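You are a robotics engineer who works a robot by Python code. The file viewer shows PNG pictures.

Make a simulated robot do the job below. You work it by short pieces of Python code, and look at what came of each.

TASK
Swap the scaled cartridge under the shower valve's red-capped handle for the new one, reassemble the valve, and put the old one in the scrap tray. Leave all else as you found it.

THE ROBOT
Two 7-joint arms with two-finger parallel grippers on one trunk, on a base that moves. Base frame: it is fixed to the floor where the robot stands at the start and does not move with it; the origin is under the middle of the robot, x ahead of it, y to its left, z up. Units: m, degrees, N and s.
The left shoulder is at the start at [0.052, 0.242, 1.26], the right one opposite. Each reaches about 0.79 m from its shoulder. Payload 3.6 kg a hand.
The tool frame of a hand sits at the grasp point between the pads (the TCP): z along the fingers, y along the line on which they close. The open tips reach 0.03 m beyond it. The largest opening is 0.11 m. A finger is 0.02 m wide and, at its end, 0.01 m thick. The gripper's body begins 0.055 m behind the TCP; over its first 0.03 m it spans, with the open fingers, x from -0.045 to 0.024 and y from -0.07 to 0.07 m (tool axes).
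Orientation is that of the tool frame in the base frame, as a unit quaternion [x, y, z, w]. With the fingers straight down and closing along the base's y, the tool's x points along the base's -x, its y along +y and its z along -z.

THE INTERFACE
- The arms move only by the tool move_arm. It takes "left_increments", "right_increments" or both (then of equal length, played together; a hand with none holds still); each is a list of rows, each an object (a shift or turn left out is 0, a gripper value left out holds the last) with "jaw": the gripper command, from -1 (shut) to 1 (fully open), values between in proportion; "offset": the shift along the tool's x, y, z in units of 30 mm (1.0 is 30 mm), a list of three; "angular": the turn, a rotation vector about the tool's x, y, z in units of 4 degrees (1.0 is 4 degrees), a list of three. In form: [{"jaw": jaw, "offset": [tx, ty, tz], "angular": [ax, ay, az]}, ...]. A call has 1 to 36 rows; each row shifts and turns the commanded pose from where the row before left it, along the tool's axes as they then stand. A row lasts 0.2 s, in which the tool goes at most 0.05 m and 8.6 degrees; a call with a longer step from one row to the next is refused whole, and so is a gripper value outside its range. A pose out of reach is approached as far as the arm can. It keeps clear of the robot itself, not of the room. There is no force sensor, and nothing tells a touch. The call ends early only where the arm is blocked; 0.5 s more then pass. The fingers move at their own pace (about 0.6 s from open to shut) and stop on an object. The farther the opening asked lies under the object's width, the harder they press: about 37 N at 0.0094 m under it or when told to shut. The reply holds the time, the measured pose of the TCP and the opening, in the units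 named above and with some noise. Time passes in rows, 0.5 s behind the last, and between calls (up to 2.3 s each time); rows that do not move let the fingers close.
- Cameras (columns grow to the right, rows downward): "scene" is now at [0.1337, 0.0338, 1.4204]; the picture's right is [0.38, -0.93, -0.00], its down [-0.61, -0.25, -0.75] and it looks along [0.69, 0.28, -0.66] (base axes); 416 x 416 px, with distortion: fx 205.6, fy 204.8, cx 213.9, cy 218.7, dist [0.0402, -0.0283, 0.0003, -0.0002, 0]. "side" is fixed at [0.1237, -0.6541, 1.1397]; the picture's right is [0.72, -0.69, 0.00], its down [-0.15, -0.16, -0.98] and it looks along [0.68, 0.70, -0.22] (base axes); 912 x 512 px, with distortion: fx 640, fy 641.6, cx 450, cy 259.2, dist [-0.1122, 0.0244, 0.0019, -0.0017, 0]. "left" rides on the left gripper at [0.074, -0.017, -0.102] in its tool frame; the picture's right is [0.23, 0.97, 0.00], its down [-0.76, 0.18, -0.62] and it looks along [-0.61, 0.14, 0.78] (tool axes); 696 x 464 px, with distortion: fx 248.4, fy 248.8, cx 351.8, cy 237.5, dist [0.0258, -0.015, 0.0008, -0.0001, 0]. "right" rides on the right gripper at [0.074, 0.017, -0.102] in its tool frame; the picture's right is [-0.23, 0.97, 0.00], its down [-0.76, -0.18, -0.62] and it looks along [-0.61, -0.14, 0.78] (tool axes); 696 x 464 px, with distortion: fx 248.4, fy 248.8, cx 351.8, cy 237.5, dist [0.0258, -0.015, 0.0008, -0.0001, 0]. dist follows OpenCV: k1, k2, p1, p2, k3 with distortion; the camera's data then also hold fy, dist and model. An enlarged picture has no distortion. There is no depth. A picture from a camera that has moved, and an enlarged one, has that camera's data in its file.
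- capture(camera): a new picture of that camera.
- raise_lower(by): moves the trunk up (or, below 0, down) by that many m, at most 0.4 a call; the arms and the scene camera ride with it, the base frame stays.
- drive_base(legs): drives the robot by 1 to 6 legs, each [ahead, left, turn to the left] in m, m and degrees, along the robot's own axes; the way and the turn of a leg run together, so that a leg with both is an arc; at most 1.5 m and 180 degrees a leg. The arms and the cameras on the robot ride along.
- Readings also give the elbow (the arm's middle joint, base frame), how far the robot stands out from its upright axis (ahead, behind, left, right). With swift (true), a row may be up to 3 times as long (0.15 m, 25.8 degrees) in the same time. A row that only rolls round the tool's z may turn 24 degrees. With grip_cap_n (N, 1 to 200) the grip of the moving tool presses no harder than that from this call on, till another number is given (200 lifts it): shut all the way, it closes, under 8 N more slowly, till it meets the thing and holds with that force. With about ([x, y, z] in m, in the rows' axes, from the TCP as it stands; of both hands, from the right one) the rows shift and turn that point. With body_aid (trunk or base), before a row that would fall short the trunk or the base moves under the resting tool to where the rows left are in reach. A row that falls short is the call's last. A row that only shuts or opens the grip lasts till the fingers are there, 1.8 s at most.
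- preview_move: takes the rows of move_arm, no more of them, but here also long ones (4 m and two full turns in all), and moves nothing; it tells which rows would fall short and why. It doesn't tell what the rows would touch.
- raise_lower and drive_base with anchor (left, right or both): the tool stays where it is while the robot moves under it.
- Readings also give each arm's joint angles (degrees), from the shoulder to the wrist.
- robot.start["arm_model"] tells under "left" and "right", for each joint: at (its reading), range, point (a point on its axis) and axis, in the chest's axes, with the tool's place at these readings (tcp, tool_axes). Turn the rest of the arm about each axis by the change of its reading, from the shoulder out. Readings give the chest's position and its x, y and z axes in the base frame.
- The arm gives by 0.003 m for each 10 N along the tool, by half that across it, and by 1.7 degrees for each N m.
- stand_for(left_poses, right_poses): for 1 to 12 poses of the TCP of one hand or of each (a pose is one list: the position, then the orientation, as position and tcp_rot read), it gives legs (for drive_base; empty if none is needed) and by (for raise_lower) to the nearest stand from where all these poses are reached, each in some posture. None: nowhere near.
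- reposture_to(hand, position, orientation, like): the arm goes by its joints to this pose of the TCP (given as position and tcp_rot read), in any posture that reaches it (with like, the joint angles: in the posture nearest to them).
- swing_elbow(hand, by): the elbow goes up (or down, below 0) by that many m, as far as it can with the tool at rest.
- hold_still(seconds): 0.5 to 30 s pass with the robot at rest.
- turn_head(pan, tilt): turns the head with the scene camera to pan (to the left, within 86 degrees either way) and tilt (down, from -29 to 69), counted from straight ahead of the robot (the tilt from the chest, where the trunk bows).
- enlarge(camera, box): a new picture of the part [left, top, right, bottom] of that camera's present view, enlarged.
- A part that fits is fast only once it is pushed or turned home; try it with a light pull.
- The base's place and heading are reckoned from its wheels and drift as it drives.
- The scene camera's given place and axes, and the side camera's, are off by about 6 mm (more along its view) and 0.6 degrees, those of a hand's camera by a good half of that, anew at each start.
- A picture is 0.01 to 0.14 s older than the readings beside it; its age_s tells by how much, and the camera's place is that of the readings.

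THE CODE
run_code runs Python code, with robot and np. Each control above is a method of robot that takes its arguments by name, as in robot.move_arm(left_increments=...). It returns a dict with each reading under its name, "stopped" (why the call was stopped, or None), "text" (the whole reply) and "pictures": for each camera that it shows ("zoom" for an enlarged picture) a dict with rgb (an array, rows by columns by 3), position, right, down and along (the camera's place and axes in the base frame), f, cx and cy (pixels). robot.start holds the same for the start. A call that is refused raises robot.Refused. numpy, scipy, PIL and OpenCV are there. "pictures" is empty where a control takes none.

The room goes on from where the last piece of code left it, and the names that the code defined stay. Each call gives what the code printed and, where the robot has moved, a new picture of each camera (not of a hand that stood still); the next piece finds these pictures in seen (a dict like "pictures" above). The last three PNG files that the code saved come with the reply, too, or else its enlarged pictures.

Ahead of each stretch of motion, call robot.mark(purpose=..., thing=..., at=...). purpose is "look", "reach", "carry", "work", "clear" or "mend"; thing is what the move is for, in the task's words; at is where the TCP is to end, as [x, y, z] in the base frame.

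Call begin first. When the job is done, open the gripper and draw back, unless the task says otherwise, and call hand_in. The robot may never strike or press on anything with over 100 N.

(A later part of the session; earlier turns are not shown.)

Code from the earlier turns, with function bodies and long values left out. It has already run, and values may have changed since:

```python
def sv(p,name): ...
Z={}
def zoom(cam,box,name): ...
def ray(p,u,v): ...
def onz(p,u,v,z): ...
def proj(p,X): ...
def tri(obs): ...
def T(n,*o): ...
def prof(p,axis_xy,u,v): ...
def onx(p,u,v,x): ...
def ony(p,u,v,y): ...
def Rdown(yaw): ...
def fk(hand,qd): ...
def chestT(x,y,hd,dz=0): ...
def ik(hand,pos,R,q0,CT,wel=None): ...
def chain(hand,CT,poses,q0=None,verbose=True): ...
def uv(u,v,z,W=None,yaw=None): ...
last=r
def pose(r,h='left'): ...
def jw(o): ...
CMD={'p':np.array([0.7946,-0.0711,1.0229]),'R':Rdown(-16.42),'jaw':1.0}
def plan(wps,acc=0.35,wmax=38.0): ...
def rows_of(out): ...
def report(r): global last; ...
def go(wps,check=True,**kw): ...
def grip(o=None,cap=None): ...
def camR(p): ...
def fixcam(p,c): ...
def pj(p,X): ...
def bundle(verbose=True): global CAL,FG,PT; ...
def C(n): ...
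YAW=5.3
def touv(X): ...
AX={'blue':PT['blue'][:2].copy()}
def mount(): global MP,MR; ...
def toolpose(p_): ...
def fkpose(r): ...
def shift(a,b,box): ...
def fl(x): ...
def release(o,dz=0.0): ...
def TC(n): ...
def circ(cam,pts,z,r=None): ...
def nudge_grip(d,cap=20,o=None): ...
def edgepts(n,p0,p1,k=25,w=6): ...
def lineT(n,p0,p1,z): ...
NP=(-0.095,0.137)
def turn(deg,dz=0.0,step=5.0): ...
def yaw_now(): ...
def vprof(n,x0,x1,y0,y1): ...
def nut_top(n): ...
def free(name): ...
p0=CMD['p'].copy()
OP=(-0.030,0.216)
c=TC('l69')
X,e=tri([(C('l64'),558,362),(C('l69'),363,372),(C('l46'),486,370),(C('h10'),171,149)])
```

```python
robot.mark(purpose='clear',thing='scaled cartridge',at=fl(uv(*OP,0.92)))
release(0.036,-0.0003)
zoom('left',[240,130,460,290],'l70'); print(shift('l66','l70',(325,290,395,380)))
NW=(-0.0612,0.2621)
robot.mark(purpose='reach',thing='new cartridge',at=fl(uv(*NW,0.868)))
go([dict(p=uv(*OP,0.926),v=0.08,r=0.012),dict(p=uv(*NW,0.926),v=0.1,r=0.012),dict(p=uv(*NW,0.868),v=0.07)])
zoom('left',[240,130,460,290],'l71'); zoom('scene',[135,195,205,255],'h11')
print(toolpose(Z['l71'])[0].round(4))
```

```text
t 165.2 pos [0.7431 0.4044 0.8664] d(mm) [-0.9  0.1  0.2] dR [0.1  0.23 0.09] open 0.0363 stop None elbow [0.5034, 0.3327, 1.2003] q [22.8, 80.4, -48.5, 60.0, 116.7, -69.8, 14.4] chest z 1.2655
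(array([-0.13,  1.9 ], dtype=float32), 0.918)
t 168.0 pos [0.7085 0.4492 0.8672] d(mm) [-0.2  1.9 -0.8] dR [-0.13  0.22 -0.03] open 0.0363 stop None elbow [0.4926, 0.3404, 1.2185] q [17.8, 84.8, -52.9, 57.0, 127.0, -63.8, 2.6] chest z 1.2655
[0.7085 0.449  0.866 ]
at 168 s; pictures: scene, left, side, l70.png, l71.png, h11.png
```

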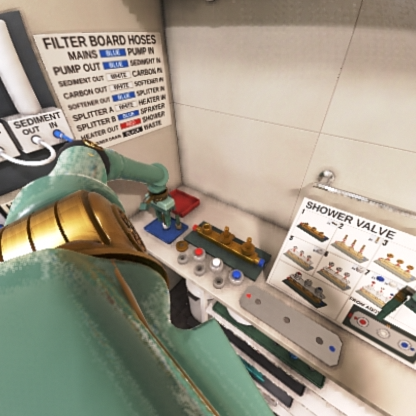

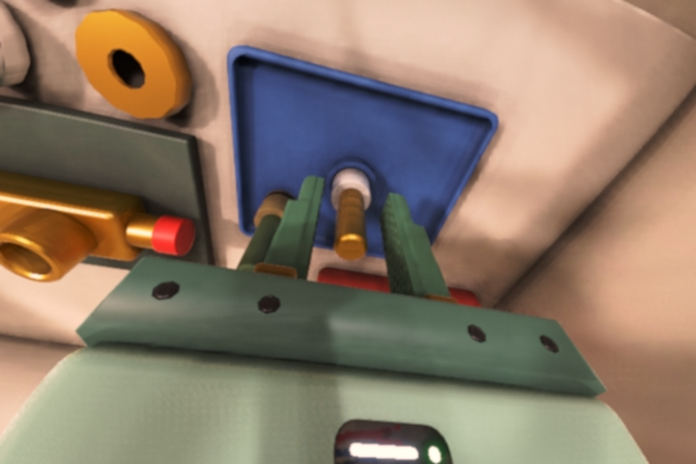

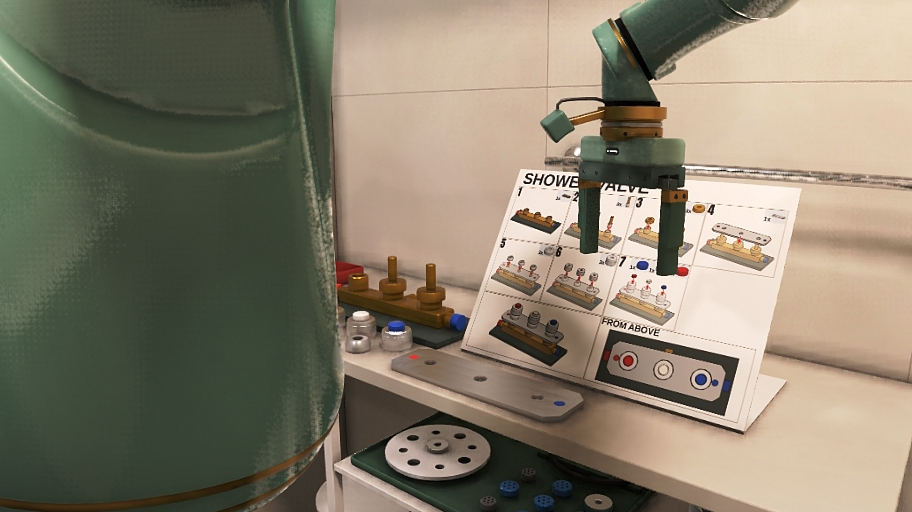

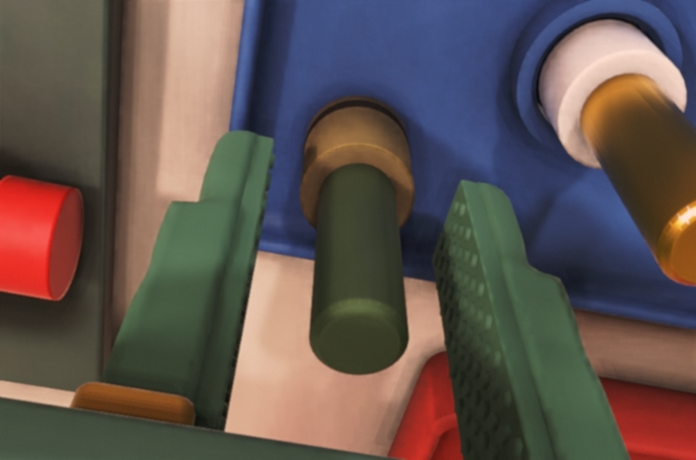

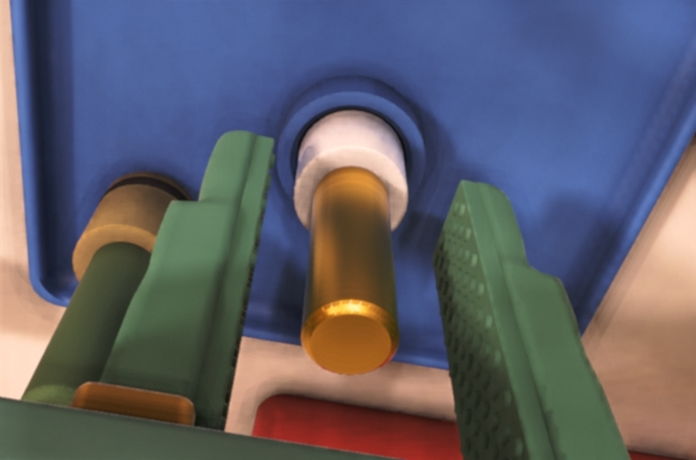

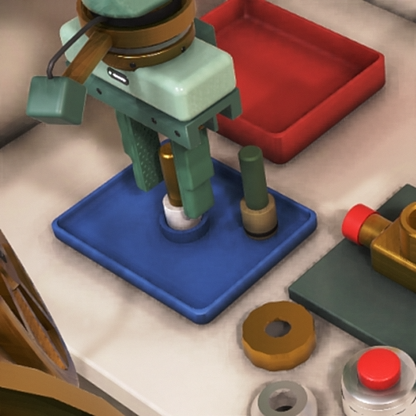

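```python
nudge_grip([0.0005,-0.0013,0],cap=40)
assert 0.012<last['left_opening']<0.018
zoom('left',[240,130,460,290],'l72')
p0=CMD['p'].copy(); a=AX['cart']
robot.mark(purpose='carry',thing='new cartridge',at=fl([*a,0.900]))
go([dict(p=[p0[0],p0[1],0.89],v=0.04,r=0),dict(p=[p0[0],p0[1],0.96],v=0.1,r=0.012),dict(p=[*a,0.96],v=0.15,r=0.012),dict(p=[*a,0.937],v=0.05)])
zoom('left',[240,90,460,250],'l73'); zoom('side',[320,225,440,305],'s48')
print(toolpose(Z['l73'])[0].round(4))
print('bore',shift('l67','l73',(440,130,600,275)))
```

```text
t 168.7 pos [0.7087 0.446  0.8667] d(mm) [-0.5 -0.  -1.3] dR [-0.02  0.34 -0.03] open 0.0151 stop None elbow [0.4926, 0.3404, 1.2185] q [17.9, 84.8, -53.0, 57.3, 126.7, -63.7, 2.9] chest z 1.2655
t 172.5 pos [0.7856 0.2812 0.9374] d(mm) [-1.6  0.   0.4] dR [-0.35  0.1   0.09] open 0.0151 stop None elbow [0.5091, 0.333, 1.2074] q [29.1, 80.3, -39.3, 83.3, 108.9, -88.5, 47.2] chest z 1.2653
[0.787  0.282  0.9361]
bore (array([2.44, 1.39], dtype=float32), 0.995)
at 173 s; pictures: scene, left, side, l72.png, l73.png, s48.png
```

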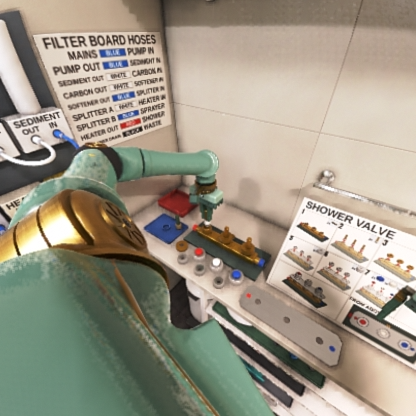

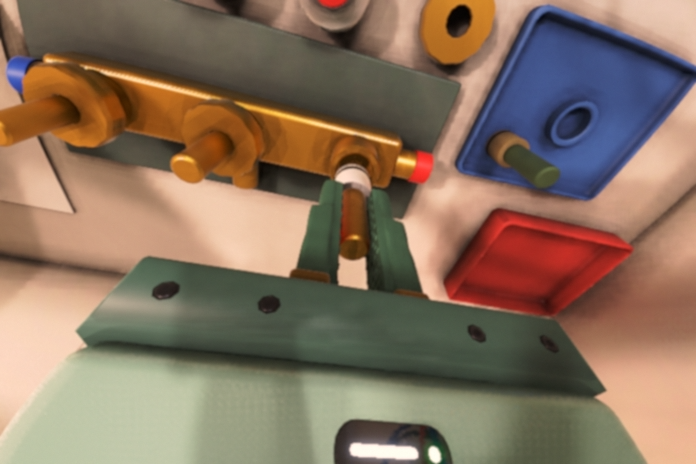

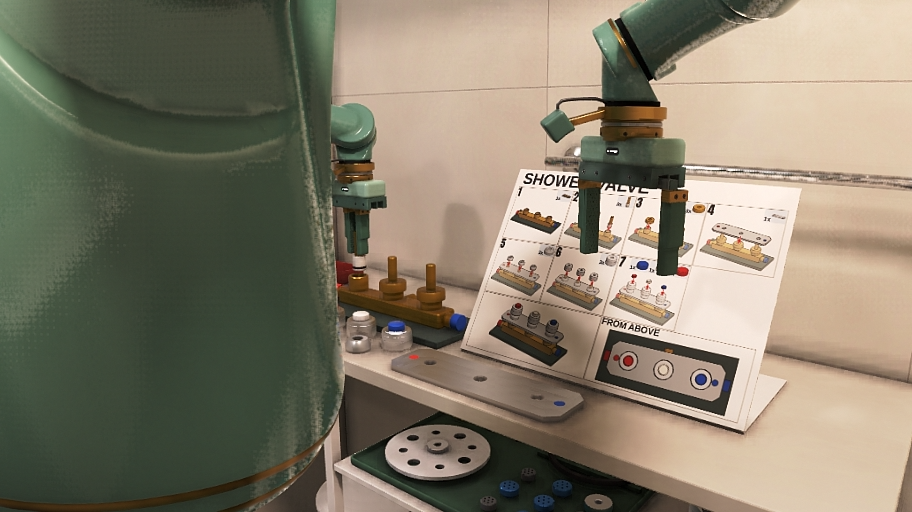

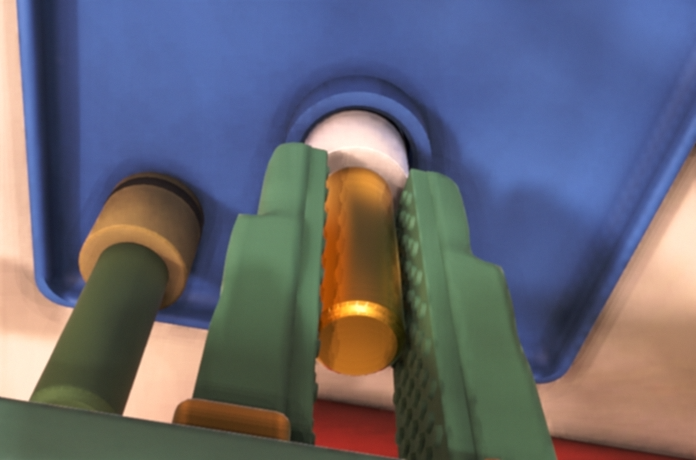

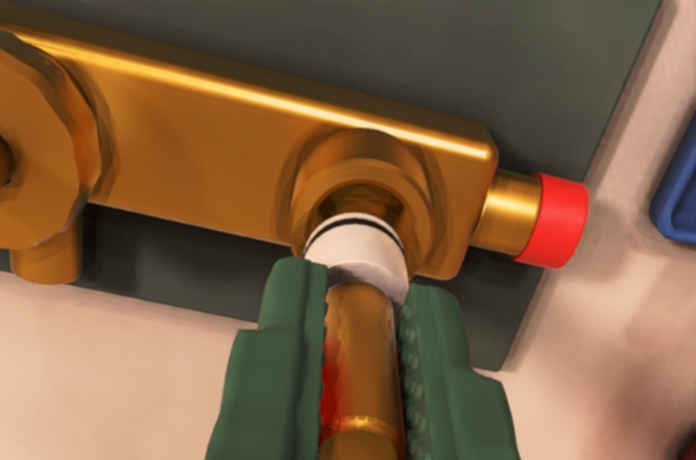

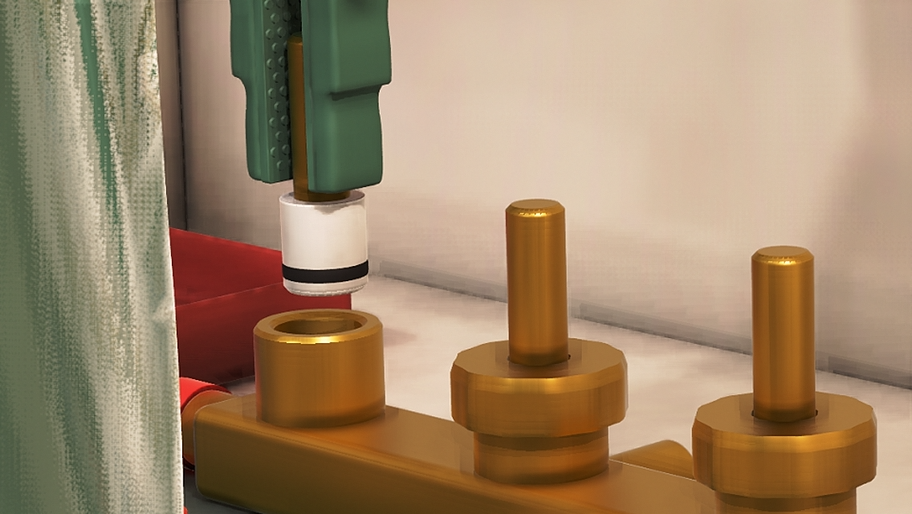

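```python
def duv(du,dv,dz=0): return uv(du,dv,dz)-uv(0,0,0)
p1=CMD['p']+duv(-0.0015,0.0011)
go([dict(p=p1+[0,0,-0.004],v=0.02,r=0),dict(p=[p1[0],p1[1],0.921],v=0.02)])
zoom('left',[240,90,460,250],'l74'); zoom('side',[320,225,440,305],'s49')
```

```text
t 173.8 pos [0.7858 0.283  0.9202] d(mm) [ 0.2  0.8 -0.8] dR [-0.36  0.33  0.09] open 0.0151 stop None elbow [0.5139, 0.329, 1.1995] q [28.2, 78.8, -39.8, 81.5, 107.5, -86.5, 45.5] chest z 1.2652
at 174 s; pictures: scene, left, side, l74.png, s49.png
```

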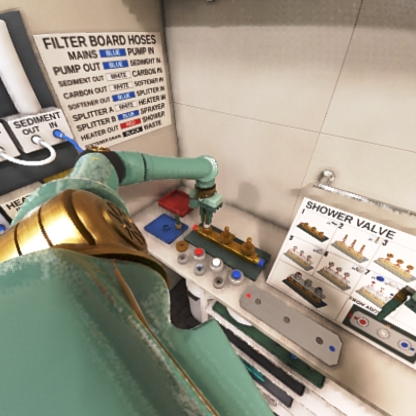

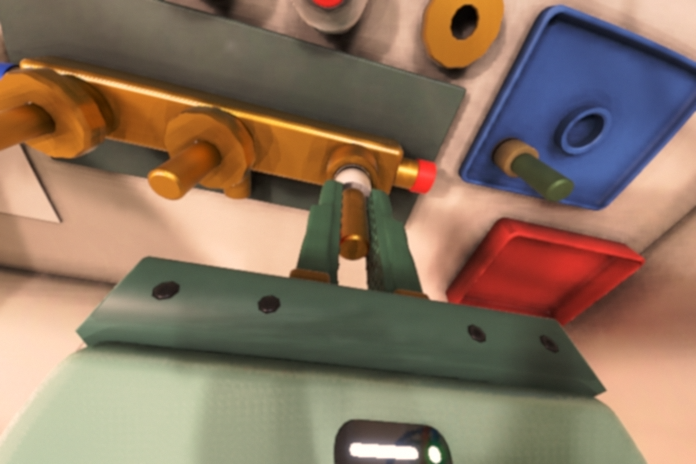

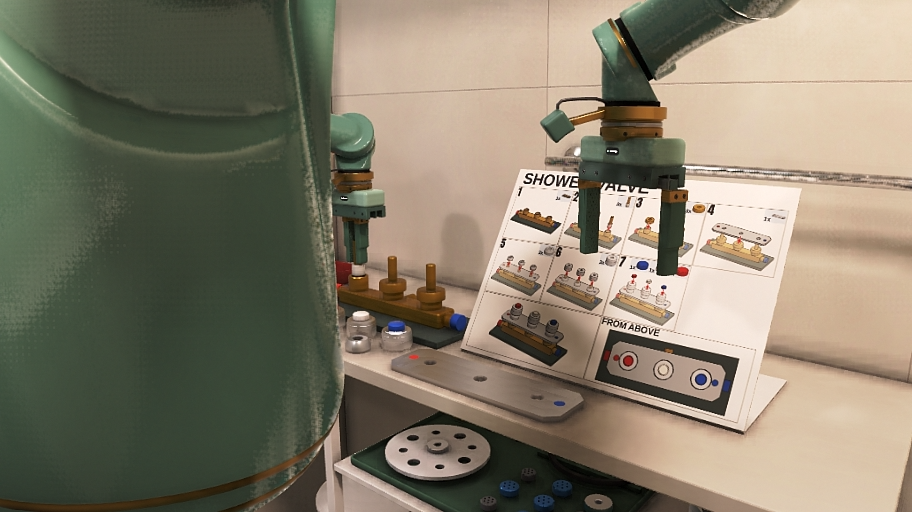

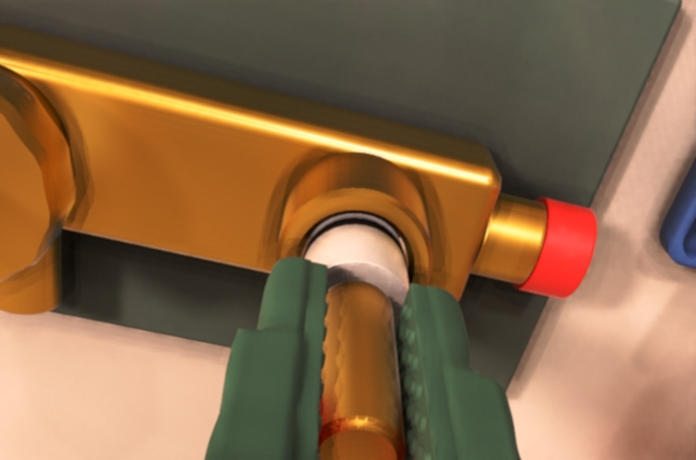

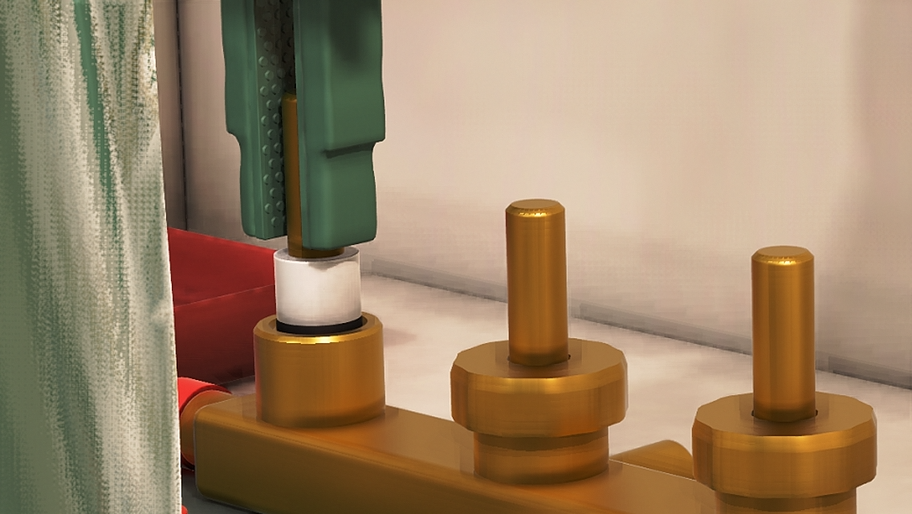

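```python
go([dict(p=[p1[0],p1[1],0.8985],v=0.025)])
zoom('left',[240,130,460,290],'l75'); zoom('side',[320,225,440,305],'s50')
print(toolpose(Z['l75'])[0].round(4))
```

```text
t 175.1 pos [0.7849 0.2823 0.9008] d(mm) [-0.7  0.1  2.3] dR [-0.01  0.11  0.2 ] open 0.0151 stop None elbow [0.5142, 0.3233, 1.1901] q [27.3, 76.6, -40.3, 79.6, 104.8, -84.2, 44.3] chest z 1.2655
[0.7852 0.2808 0.9004]
at 175 s; pictures: scene, left, side, l75.png, s50.png
```

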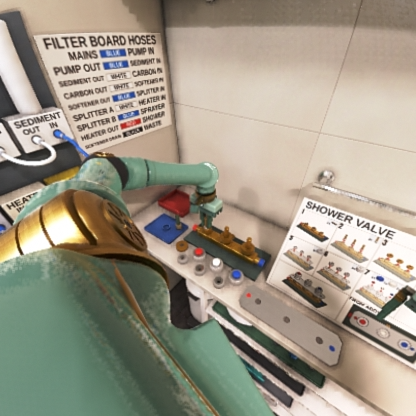

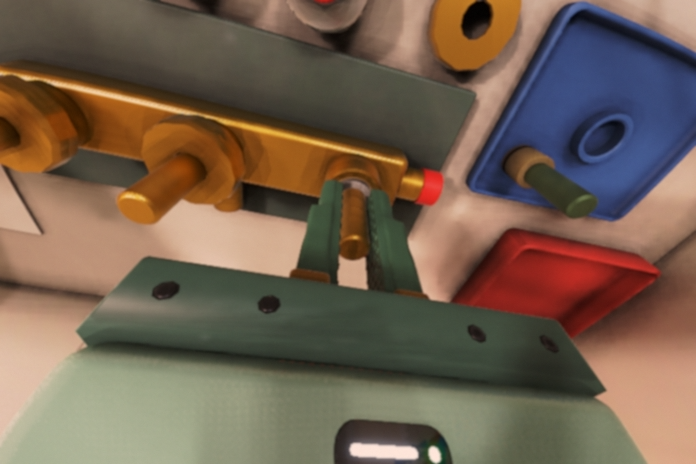

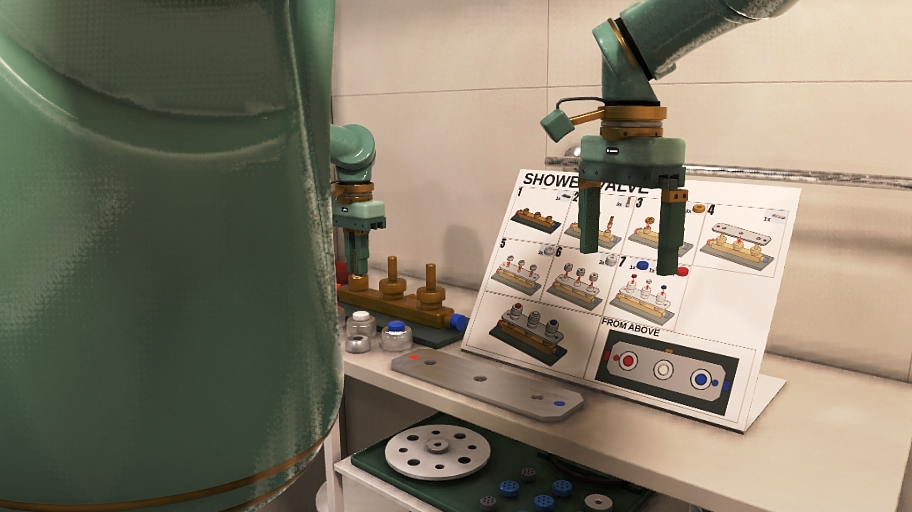

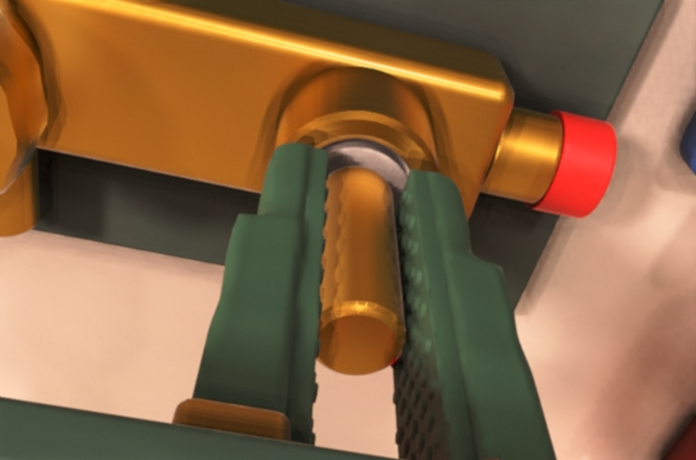

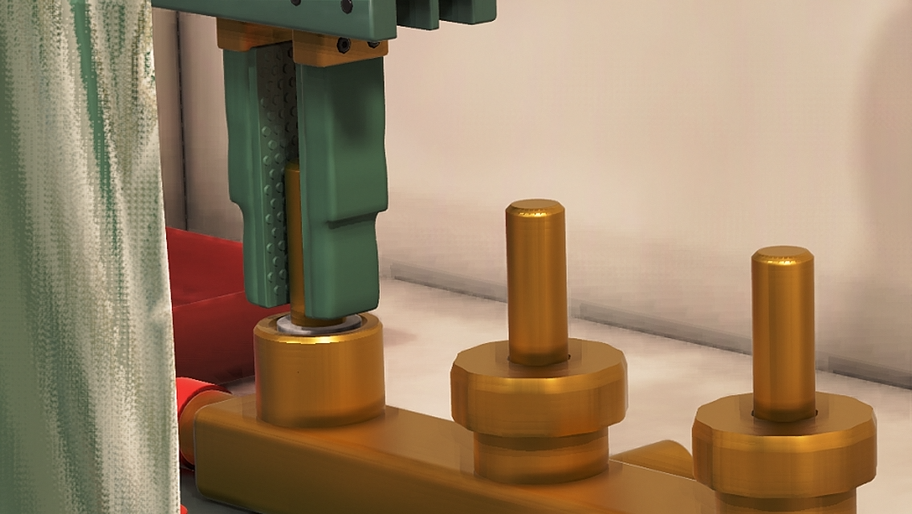

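```python
robot.mark(purpose='clear',thing='new cartridge',at=fl([p1[0],p1[1],0.955]))
release(0.04,0.0028)
robot.mark(purpose='reach',thing='nut',at=fl(uv(*NP,0.833)))
go([dict(p=[p1[0],p1[1],0.962],v=0.1,r=0.012),dict(p=uv(*NP,0.94),o=0.062,v=0.15,r=0.025),dict(p=uv(*NP,0.86),v=0.14),dict(p=uv(*NP,0.8335),v=0.06)])
zoom('left',[240,130,460,290],'l76'); zoom('side',[320,225,440,305],'s51')
print(toolpose(Z['l76'])[0].round(4),shift('l61','l76',(305,190,410,290)))
```

```text
t 175.8 pos [0.7855 0.2831 0.9024] d(mm) [-0.1  0.9  1.1] dR [-0.12  0.11  0.2 ] open 0.0403 stop None elbow [0.514, 0.3227, 1.1912] q [27.2, 76.9, -40.3, 79.7, 105.1, -84.3, 44.3] chest z 1.2655
t 179.1 pos [0.6847 0.3207 0.8321] d(mm) [-1.9  1.1 -1.4] dR [-0.01  0.23  0.2 ] open 0.0617 stop None elbow [0.4861, 0.3463, 1.2347] q [15.0, 88.3, -56.8, 87.9, 102.9, -50.5, 34.1] chest z 1.2656
[0.6859 0.3202 0.8342] (array([ 0.21, -6.  ], dtype=float32), 0.972)
at 179 s; pictures: scene, left, side, l76.png, s51.png
```

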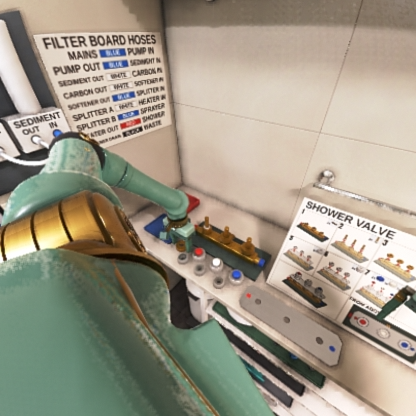

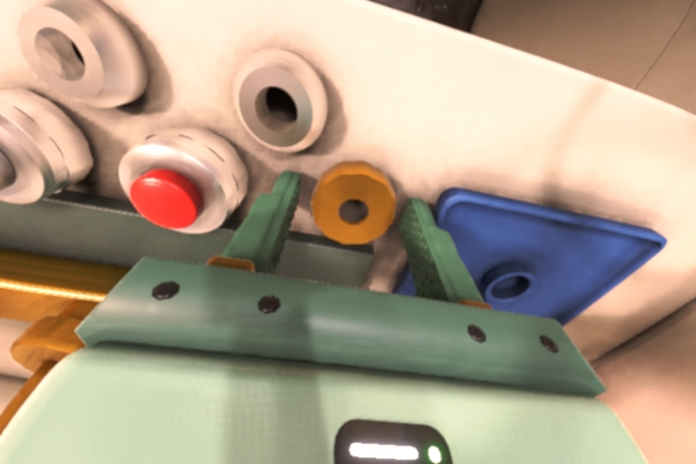

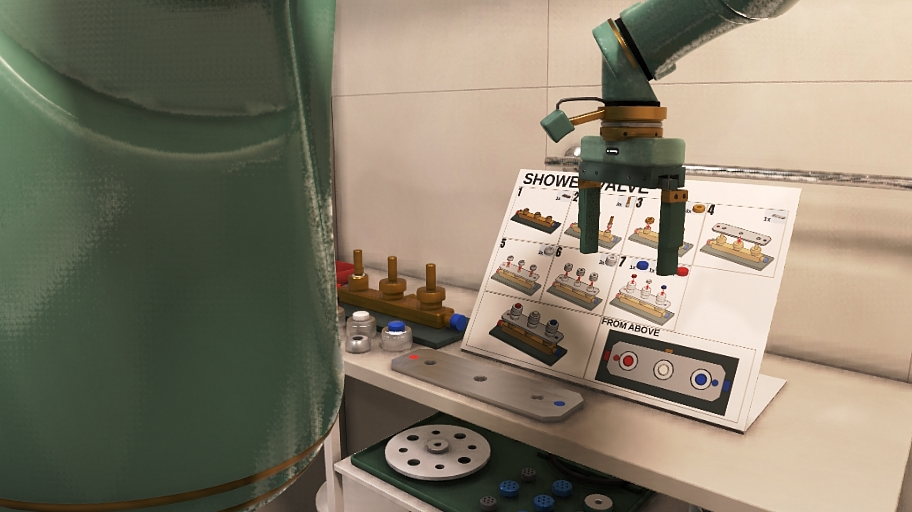

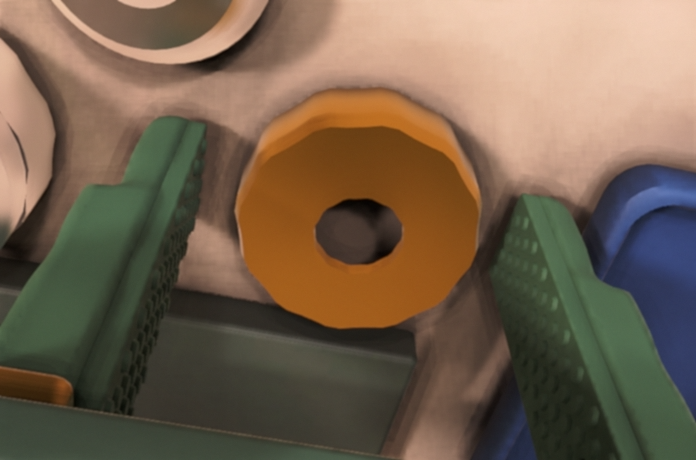

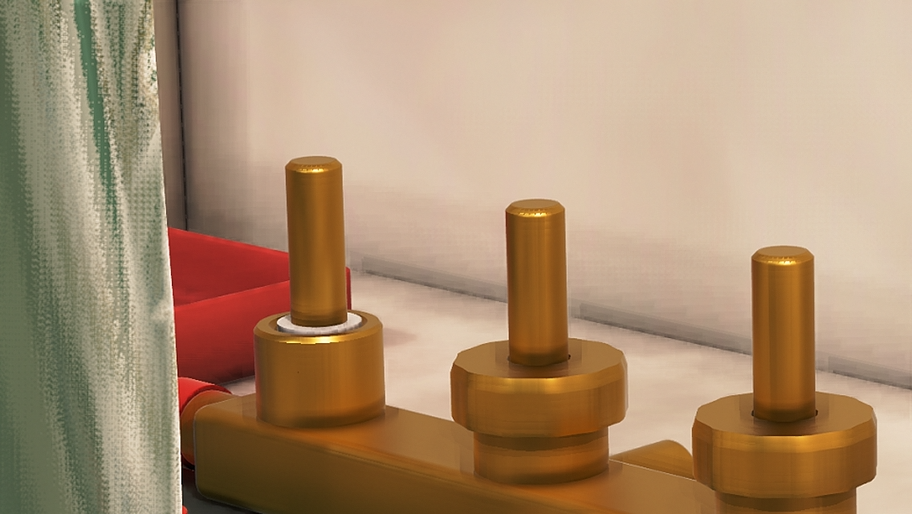

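```python
grip(cap=40)
assert 0.044<last['left_opening']<0.05
zoom('left',[240,130,460,290],'l77')
a=np.array([0.7868,0.2812])
robot.mark(purpose='carry',thing='nut',at=fl([*a,0.893]))
go([dict(p=uv(*NP,0.875),v=0.1,r=0.01),dict(p=uv(NP[0]+0.01,NP[1]-0.01,0.965),yaw=YAW+45,v=0.15,r=0.025),dict(p=[*a,0.965],yaw=YAW+120,v=0.15,r=0.01),dict(p=[*a,0.948],v=0.04)])
zoom('left',[240,100,460,260],'l78'); zoom('side',[320,225,440,305],'s52')
print(toolpose(Z['l78'])[0].round(4))
```

```text
t 180.0 pos [0.6852 0.3204 0.8322] d(mm) [-1.4  0.8 -1.3] dR [-0.01  0.23  0.2 ] open 0.0464 stop None elbow [0.484, 0.3436, 1.2305] q [15.1, 88.2, -56.7, 87.8, 103.0, -50.7, 34.3] chest z 1.2656
t 184.6 pos [0.7873 0.2805 0.9468] d(mm) [ 0.5 -0.7 -1.2] dR [ 0.2  -0.36 -0.07] open 0.0464 stop None elbow [0.5073, 0.3305, 1.2016] q [21.3, 79.6, -28.0, 84.7, 108.4, -92.8, 169.1] chest z 1.2651
[0.7856 0.2822 0.9476]
at 185 s; pictures: scene, left, side, l77.png, l78.png, s52.png
```

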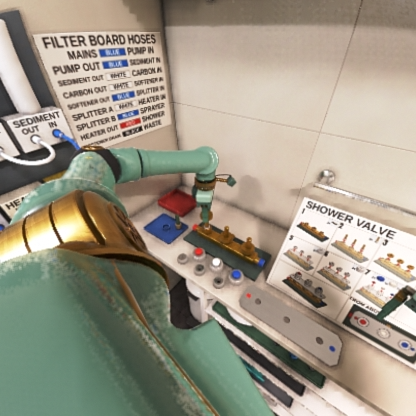

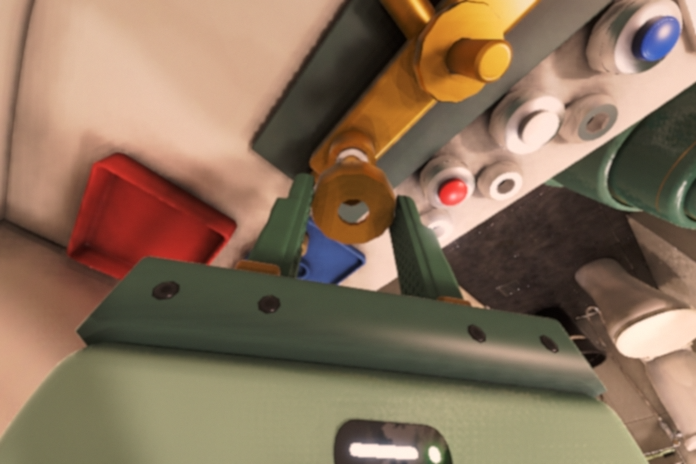

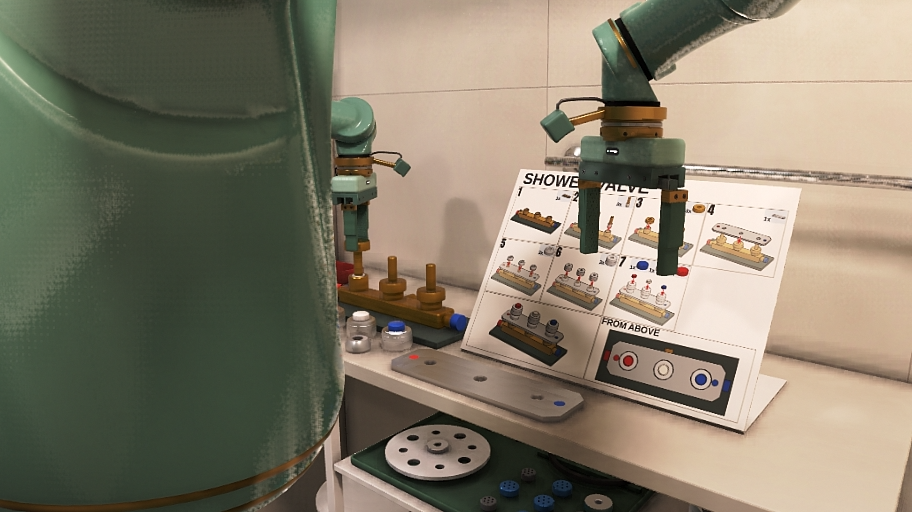

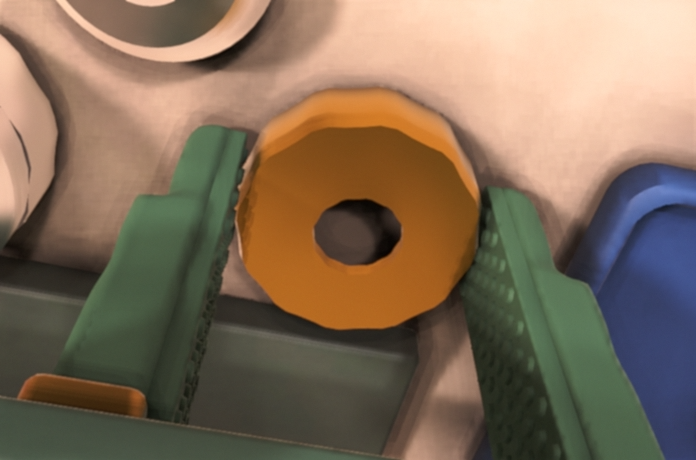

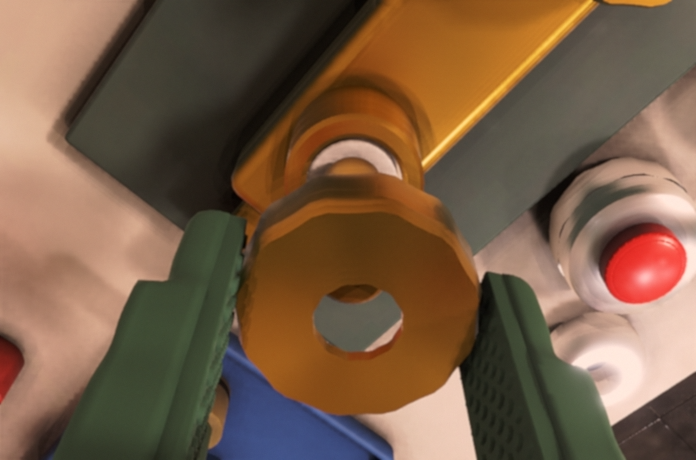

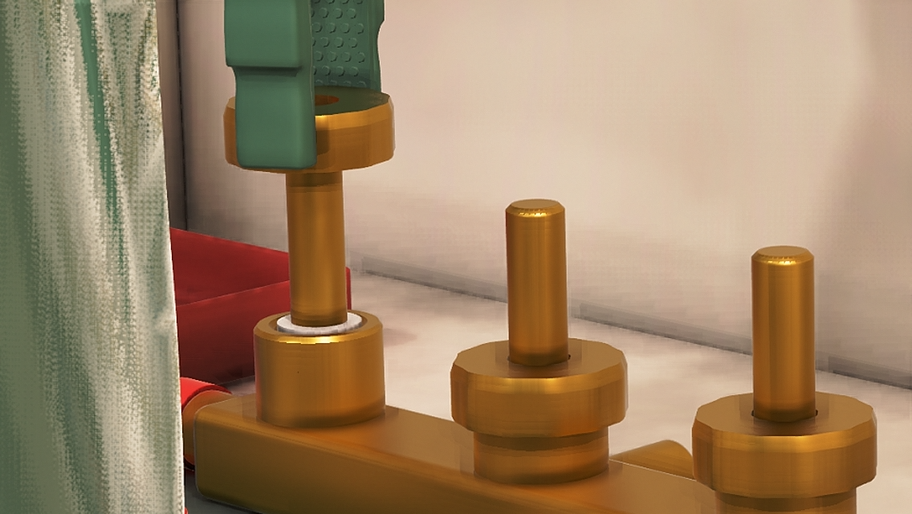

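```python
print(circ(TC('l78'),[(312,166),(325,149),(354,140),(384,150),(396,170)],0.947-0.8615),circ(TC('l78'),[(314,318),(330,294),(358,285),(388,296),(402,320),(388,350),(358,360),(328,348)],0.017))
a=CMD['p'][:2]+[0.0014,-0.0002]
go([dict(p=[*a,0.944],v=0.02,r=0),dict(p=[*a,0.926],v=0.02)])
assert last['left_position'][2]<0.9275
go([dict(p=[*a,0.900],v=0.04,r=0),dict(p=[*a,0.8905],v=0.015)])
zoom('left',[240,130,460,290],'l79'); zoom('side',[320,225,440,305],'s53')
print(toolpose(Z['l79'])[0].round(4))
```

```text
[-0.86 -1.13 11.96] [ 0.31 -0.1   8.48]
t 186.1 pos [0.7877 0.2815 0.9252] d(mm) [-0.5  0.5 -0.8] dR [-0.   -0.26 -0.17] open 0.0464 stop None elbow [0.5114, 0.3267, 1.1905] q [21.0, 76.8, -28.6, 82.4, 105.7, -91.1, 167.5] chest z 1.2651
t 187.8 pos [0.7867 0.2821 0.8925] d(mm) [-1.5  1.1  2. ] dR [ 0.15 -0.21 -0.17] open 0.0461 stop None elbow [0.5139, 0.3198, 1.1677] q [20.7, 72.8, -29.6, 78.4, 101.7, -88.4, 164.7] chest z 1.2654
[0.7871 0.2815 0.8922]
at 188 s; pictures: scene, left, side, l79.png, s53.png
```

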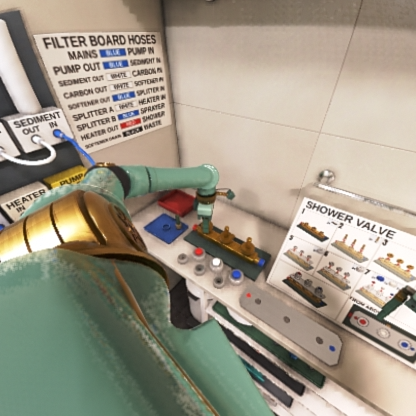

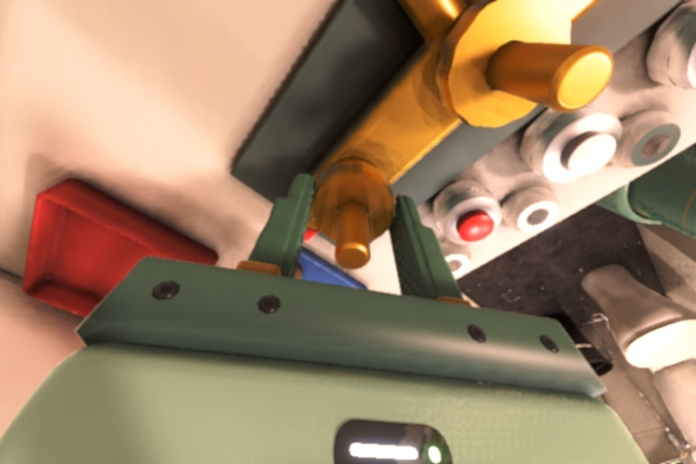

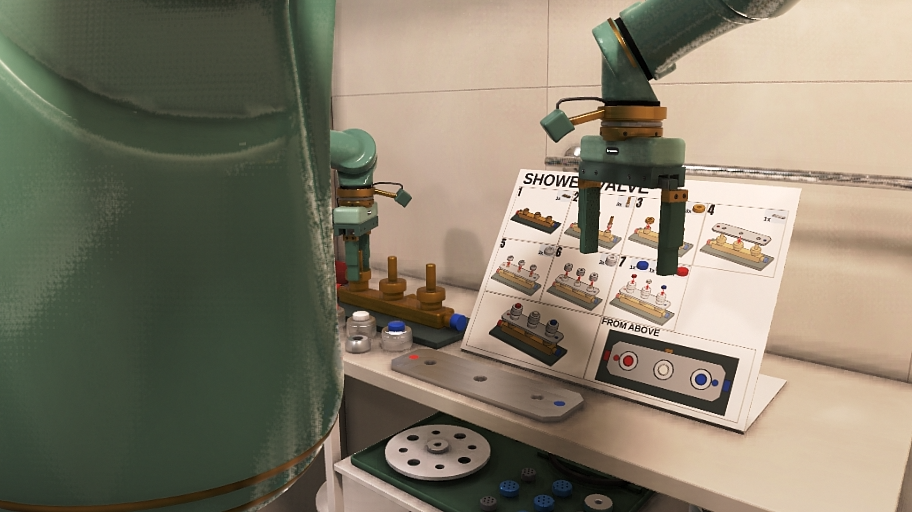

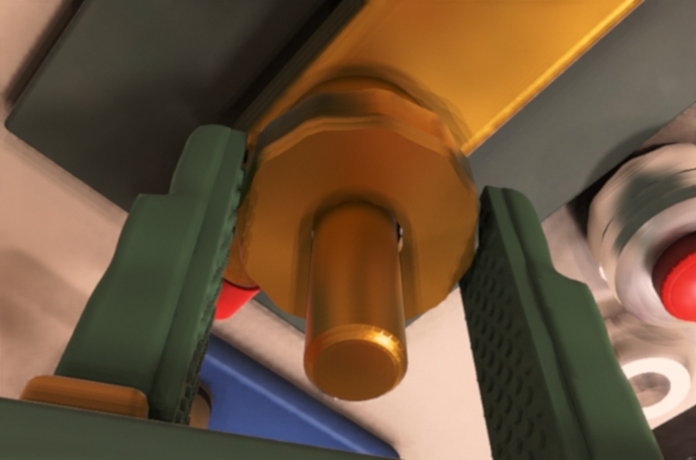

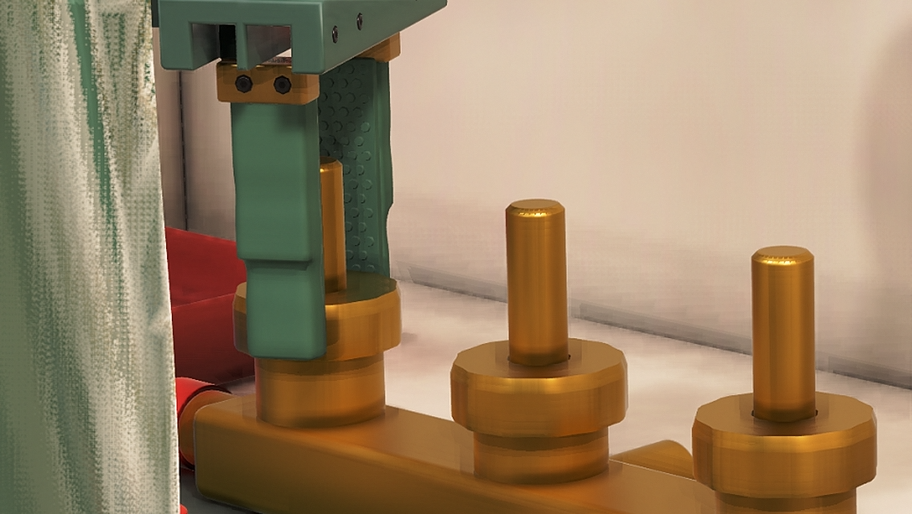

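```python
robot.mark(purpose='work',thing='nut',at=fl([*a,0.885]))
turn(-300,dz=-0.0008,step=12); TIN=300
zoom('side',[320,225,440,305],'s54'); zoom('left',[240,130,460,290],'l80')
def nut_edge(n):  # bright chamfer at the nut's front
    I=np.asarray(Z[n]['rgb']).astype(float)[295:340,300:322].mean(1).sum(1); g=np.gradient(I); g=np.maximum(g-0.6*g.max(),0); return round(float(295+np.arange(len(g))@g/g.sum()),2)
print([(n,nut_edge(n)) for n in ('s20','s21','s23','s25','s29','s34','s37','s40','s54')], 326.3-(1440-TIN)/360*5.35)
```

```text
t 193.3 pos [0.7872 0.282  0.8921] d(mm) [-1.   1.   2.4] dR [0.11 0.01 0.2 ] open 0.0462 stop None elbow [0.5046, 0.3078, 1.1443] q [14.3, 67.0, -16.1, 77.9, 97.6, -95.7, -134.2] chest z 1.2674
yaw -174.7
[('s20', 326.0), ('s21', 326.0), ('s23', 326.0), ('s25', 325.0), ('s29', 321.78), ('s34', 317.48), ('s37', 312.91), ('s40', 308.0), ('s54', 309.62)] 309.35833333333335
at 193 s; pictures: scene, left, side, s54.png, l80.png
```

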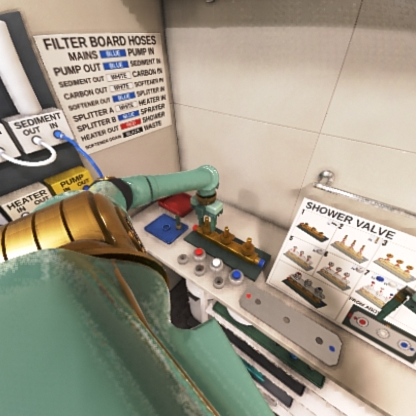

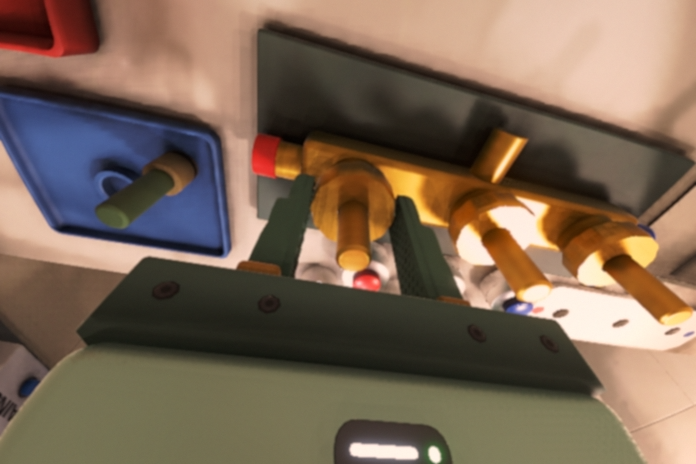

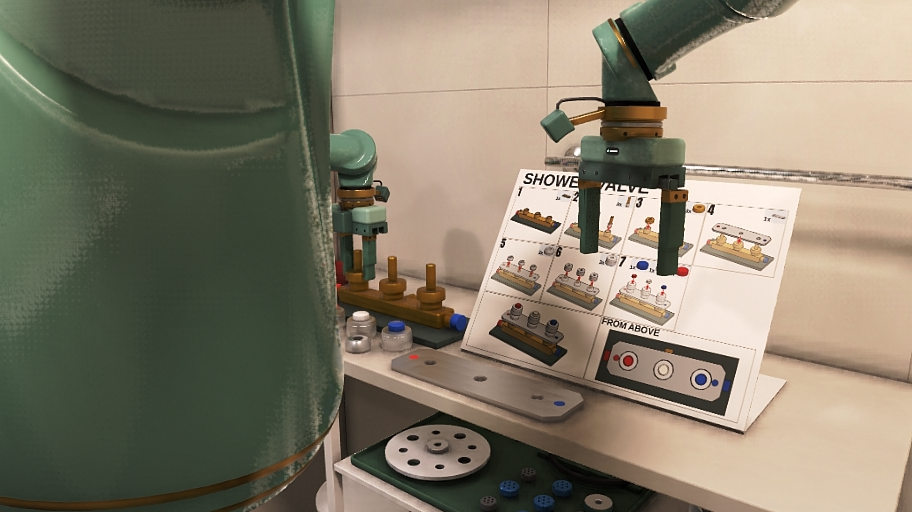

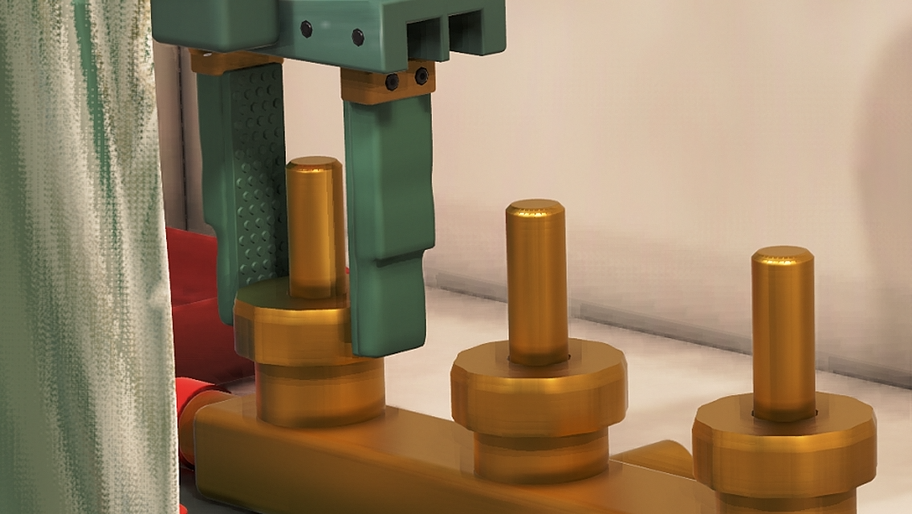

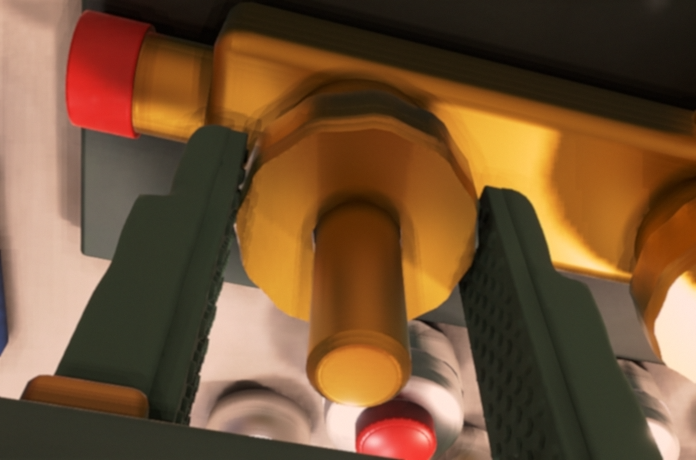

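```python
first=True
for i in range(3):
    release(0.060,0.0012 if first else 0.0)
    turn(270 if first else 300,step=22); first=False
    grip(cap=40)
    assert 0.044<last['left_opening']<0.0485
    turn(-300,dz=-0.0013,step=13); TIN+=300
    n='s55_%d'%i; zoom('side',[320,225,440,305],n)
    I=np.asarray(Z[n]['rgb']).astype(float)[295:340,290:305].mean(1).sum(1)
    print(TIN,nut_edge(n),round(326.3-(1440-TIN)/360*5.35,1))
    if abs(np.degrees((pose(last)[1]*CMD['R'].inv()).as_rotvec()[2]))>1: break
zoom('left',[240,130,460,290],'l81')
```

```text
t 193.9 pos [0.7872 0.2826 0.8906] d(mm) [-1.   1.6 -0.3] dR [0.11 0.01 0.2 ] open 0.06 stop None elbow [0.5075, 0.3108, 1.1404] q [14.4, 66.9, -16.3, 78.0, 97.5, -95.8, -134.0] chest z 1.2674
t 197.0 pos [0.787  0.2828 0.8909] d(mm) [-1.2  1.8  0. ] dR [-0.09  0.24  0.21] open 0.06 stop None elbow [0.5116, 0.3204, 1.169] q [21.6, 72.5, -30.8, 77.9, 101.8, -88.1, 134.7] chest z 1.266
yaw 95.3
t 197.9 pos [0.7868 0.2821 0.8905] d(mm) [-1.4  1.1 -0.4] dR [0.15 0.33 0.21] open 0.0459 stop None elbow [0.5116, 0.3204, 1.169] q [21.4, 72.6, -30.8, 78.0, 101.8, -88.1, 134.8] chest z 1.266
t 203.1 pos [0.7867 0.283  0.8902] d(mm) [-1.5  2.   0.6] dR [-0.25 -0.06 -0.01] open 0.0459 stop None elbow [0.5054, 0.3094, 1.138] q [14.1, 66.8, -15.6, 77.7, 97.7, -96.0, -164.6] chest z 1.265
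yaw 155.3
600 297.86 313.8
t 203.9 pos [0.7866 0.2817 0.8892] d(mm) [-1.6  0.7 -0.4] dR [-0.22  0.05 -0.26] open 0.0599 stop None elbow [0.5058, 0.3097, 1.1366] q [14.2, 66.7, -15.7, 77.7, 97.6, -96.0, -164.7] chest z 1.265
t 207.0 pos [0.7875 0.2806 0.8875] d(mm) [-0.7 -0.4 -2.1] dR [0.15 0.33 0.05] open 0.0599 stop None elbow [0.5113, 0.3145, 1.1642] q [21.2, 72.0, -30.0, 77.6, 101.4, -88.5, 134.6] chest z 1.2642
yaw 95.3
t 208.0 pos [0.7874 0.2805 0.8874] d(mm) [-0.8 -0.5 -2.2] dR [ 0.07  0.25 -0.03] open 0.0459 stop None elbow [0.5144, 0.3172, 1.162] q [20.9, 72.2, -30.0, 77.9, 101.5, -88.3, 134.6] chest z 1.2642
t 213.2 pos [0.7887 0.2816 0.8866] d(mm) [ 0.5  0.6 -1.7] dR [-0.16 -0.2   0.1 ] open 0.0459 stop None elbow [0.5037, 0.308, 1.1393] q [14.0, 66.4, -15.5, 77.6, 97.1, -95.7, -164.8] chest z 1.2663
yaw 155.3
900 318.91 318.3
t 213.8 pos [0.7876 0.2813 0.8862] d(mm) [-0.6  0.3 -2.1] dR [-0.27 -0.17 -0.12] open 0.0599 stop None elbow [0.5037, 0.308, 1.1393] q [14.0, 66.3, -15.5, 77.6, 97.1, -95.6, -164.8] chest z 1.2663
t 217.0 pos [0.7883 0.2817 0.888 ] d(mm) [ 0.1  0.7 -0.3] dR [0.32 0.01 0.29] open 0.0599 stop None elbow [0.5135, 0.3168, 1.1655] q [20.9, 71.9, -29.6, 77.9, 100.8, -88.5, 135.2] chest z 1.2638
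yaw 95.3
t 218.0 pos [0.7875 0.2815 0.8876] d(mm) [-0.7  0.5 -0.7] dR [-0.01  0.16  0.21] open 0.0461 stop None elbow [0.5135, 0.3168, 1.1655] q [20.7, 71.9, -29.6, 77.7, 101.2, -88.4, 134.7] chest z 1.2638
t 223.4 pos [0.7872 0.2828 0.8857] d(mm) [-1.   1.8 -1.3] dR [-0.05 -0.22  0.21] open 0.0461 stop None elbow [0.5054, 0.3078, 1.1364] q [14.0, 65.9, -15.1, 77.2, 96.8, -95.9, -164.8] chest z 1.2653
yaw 155.3
1200 323.0 322.7
at 223 s; pictures: scene, left, side, s55_1.png, s55_2.png, l81.png
```

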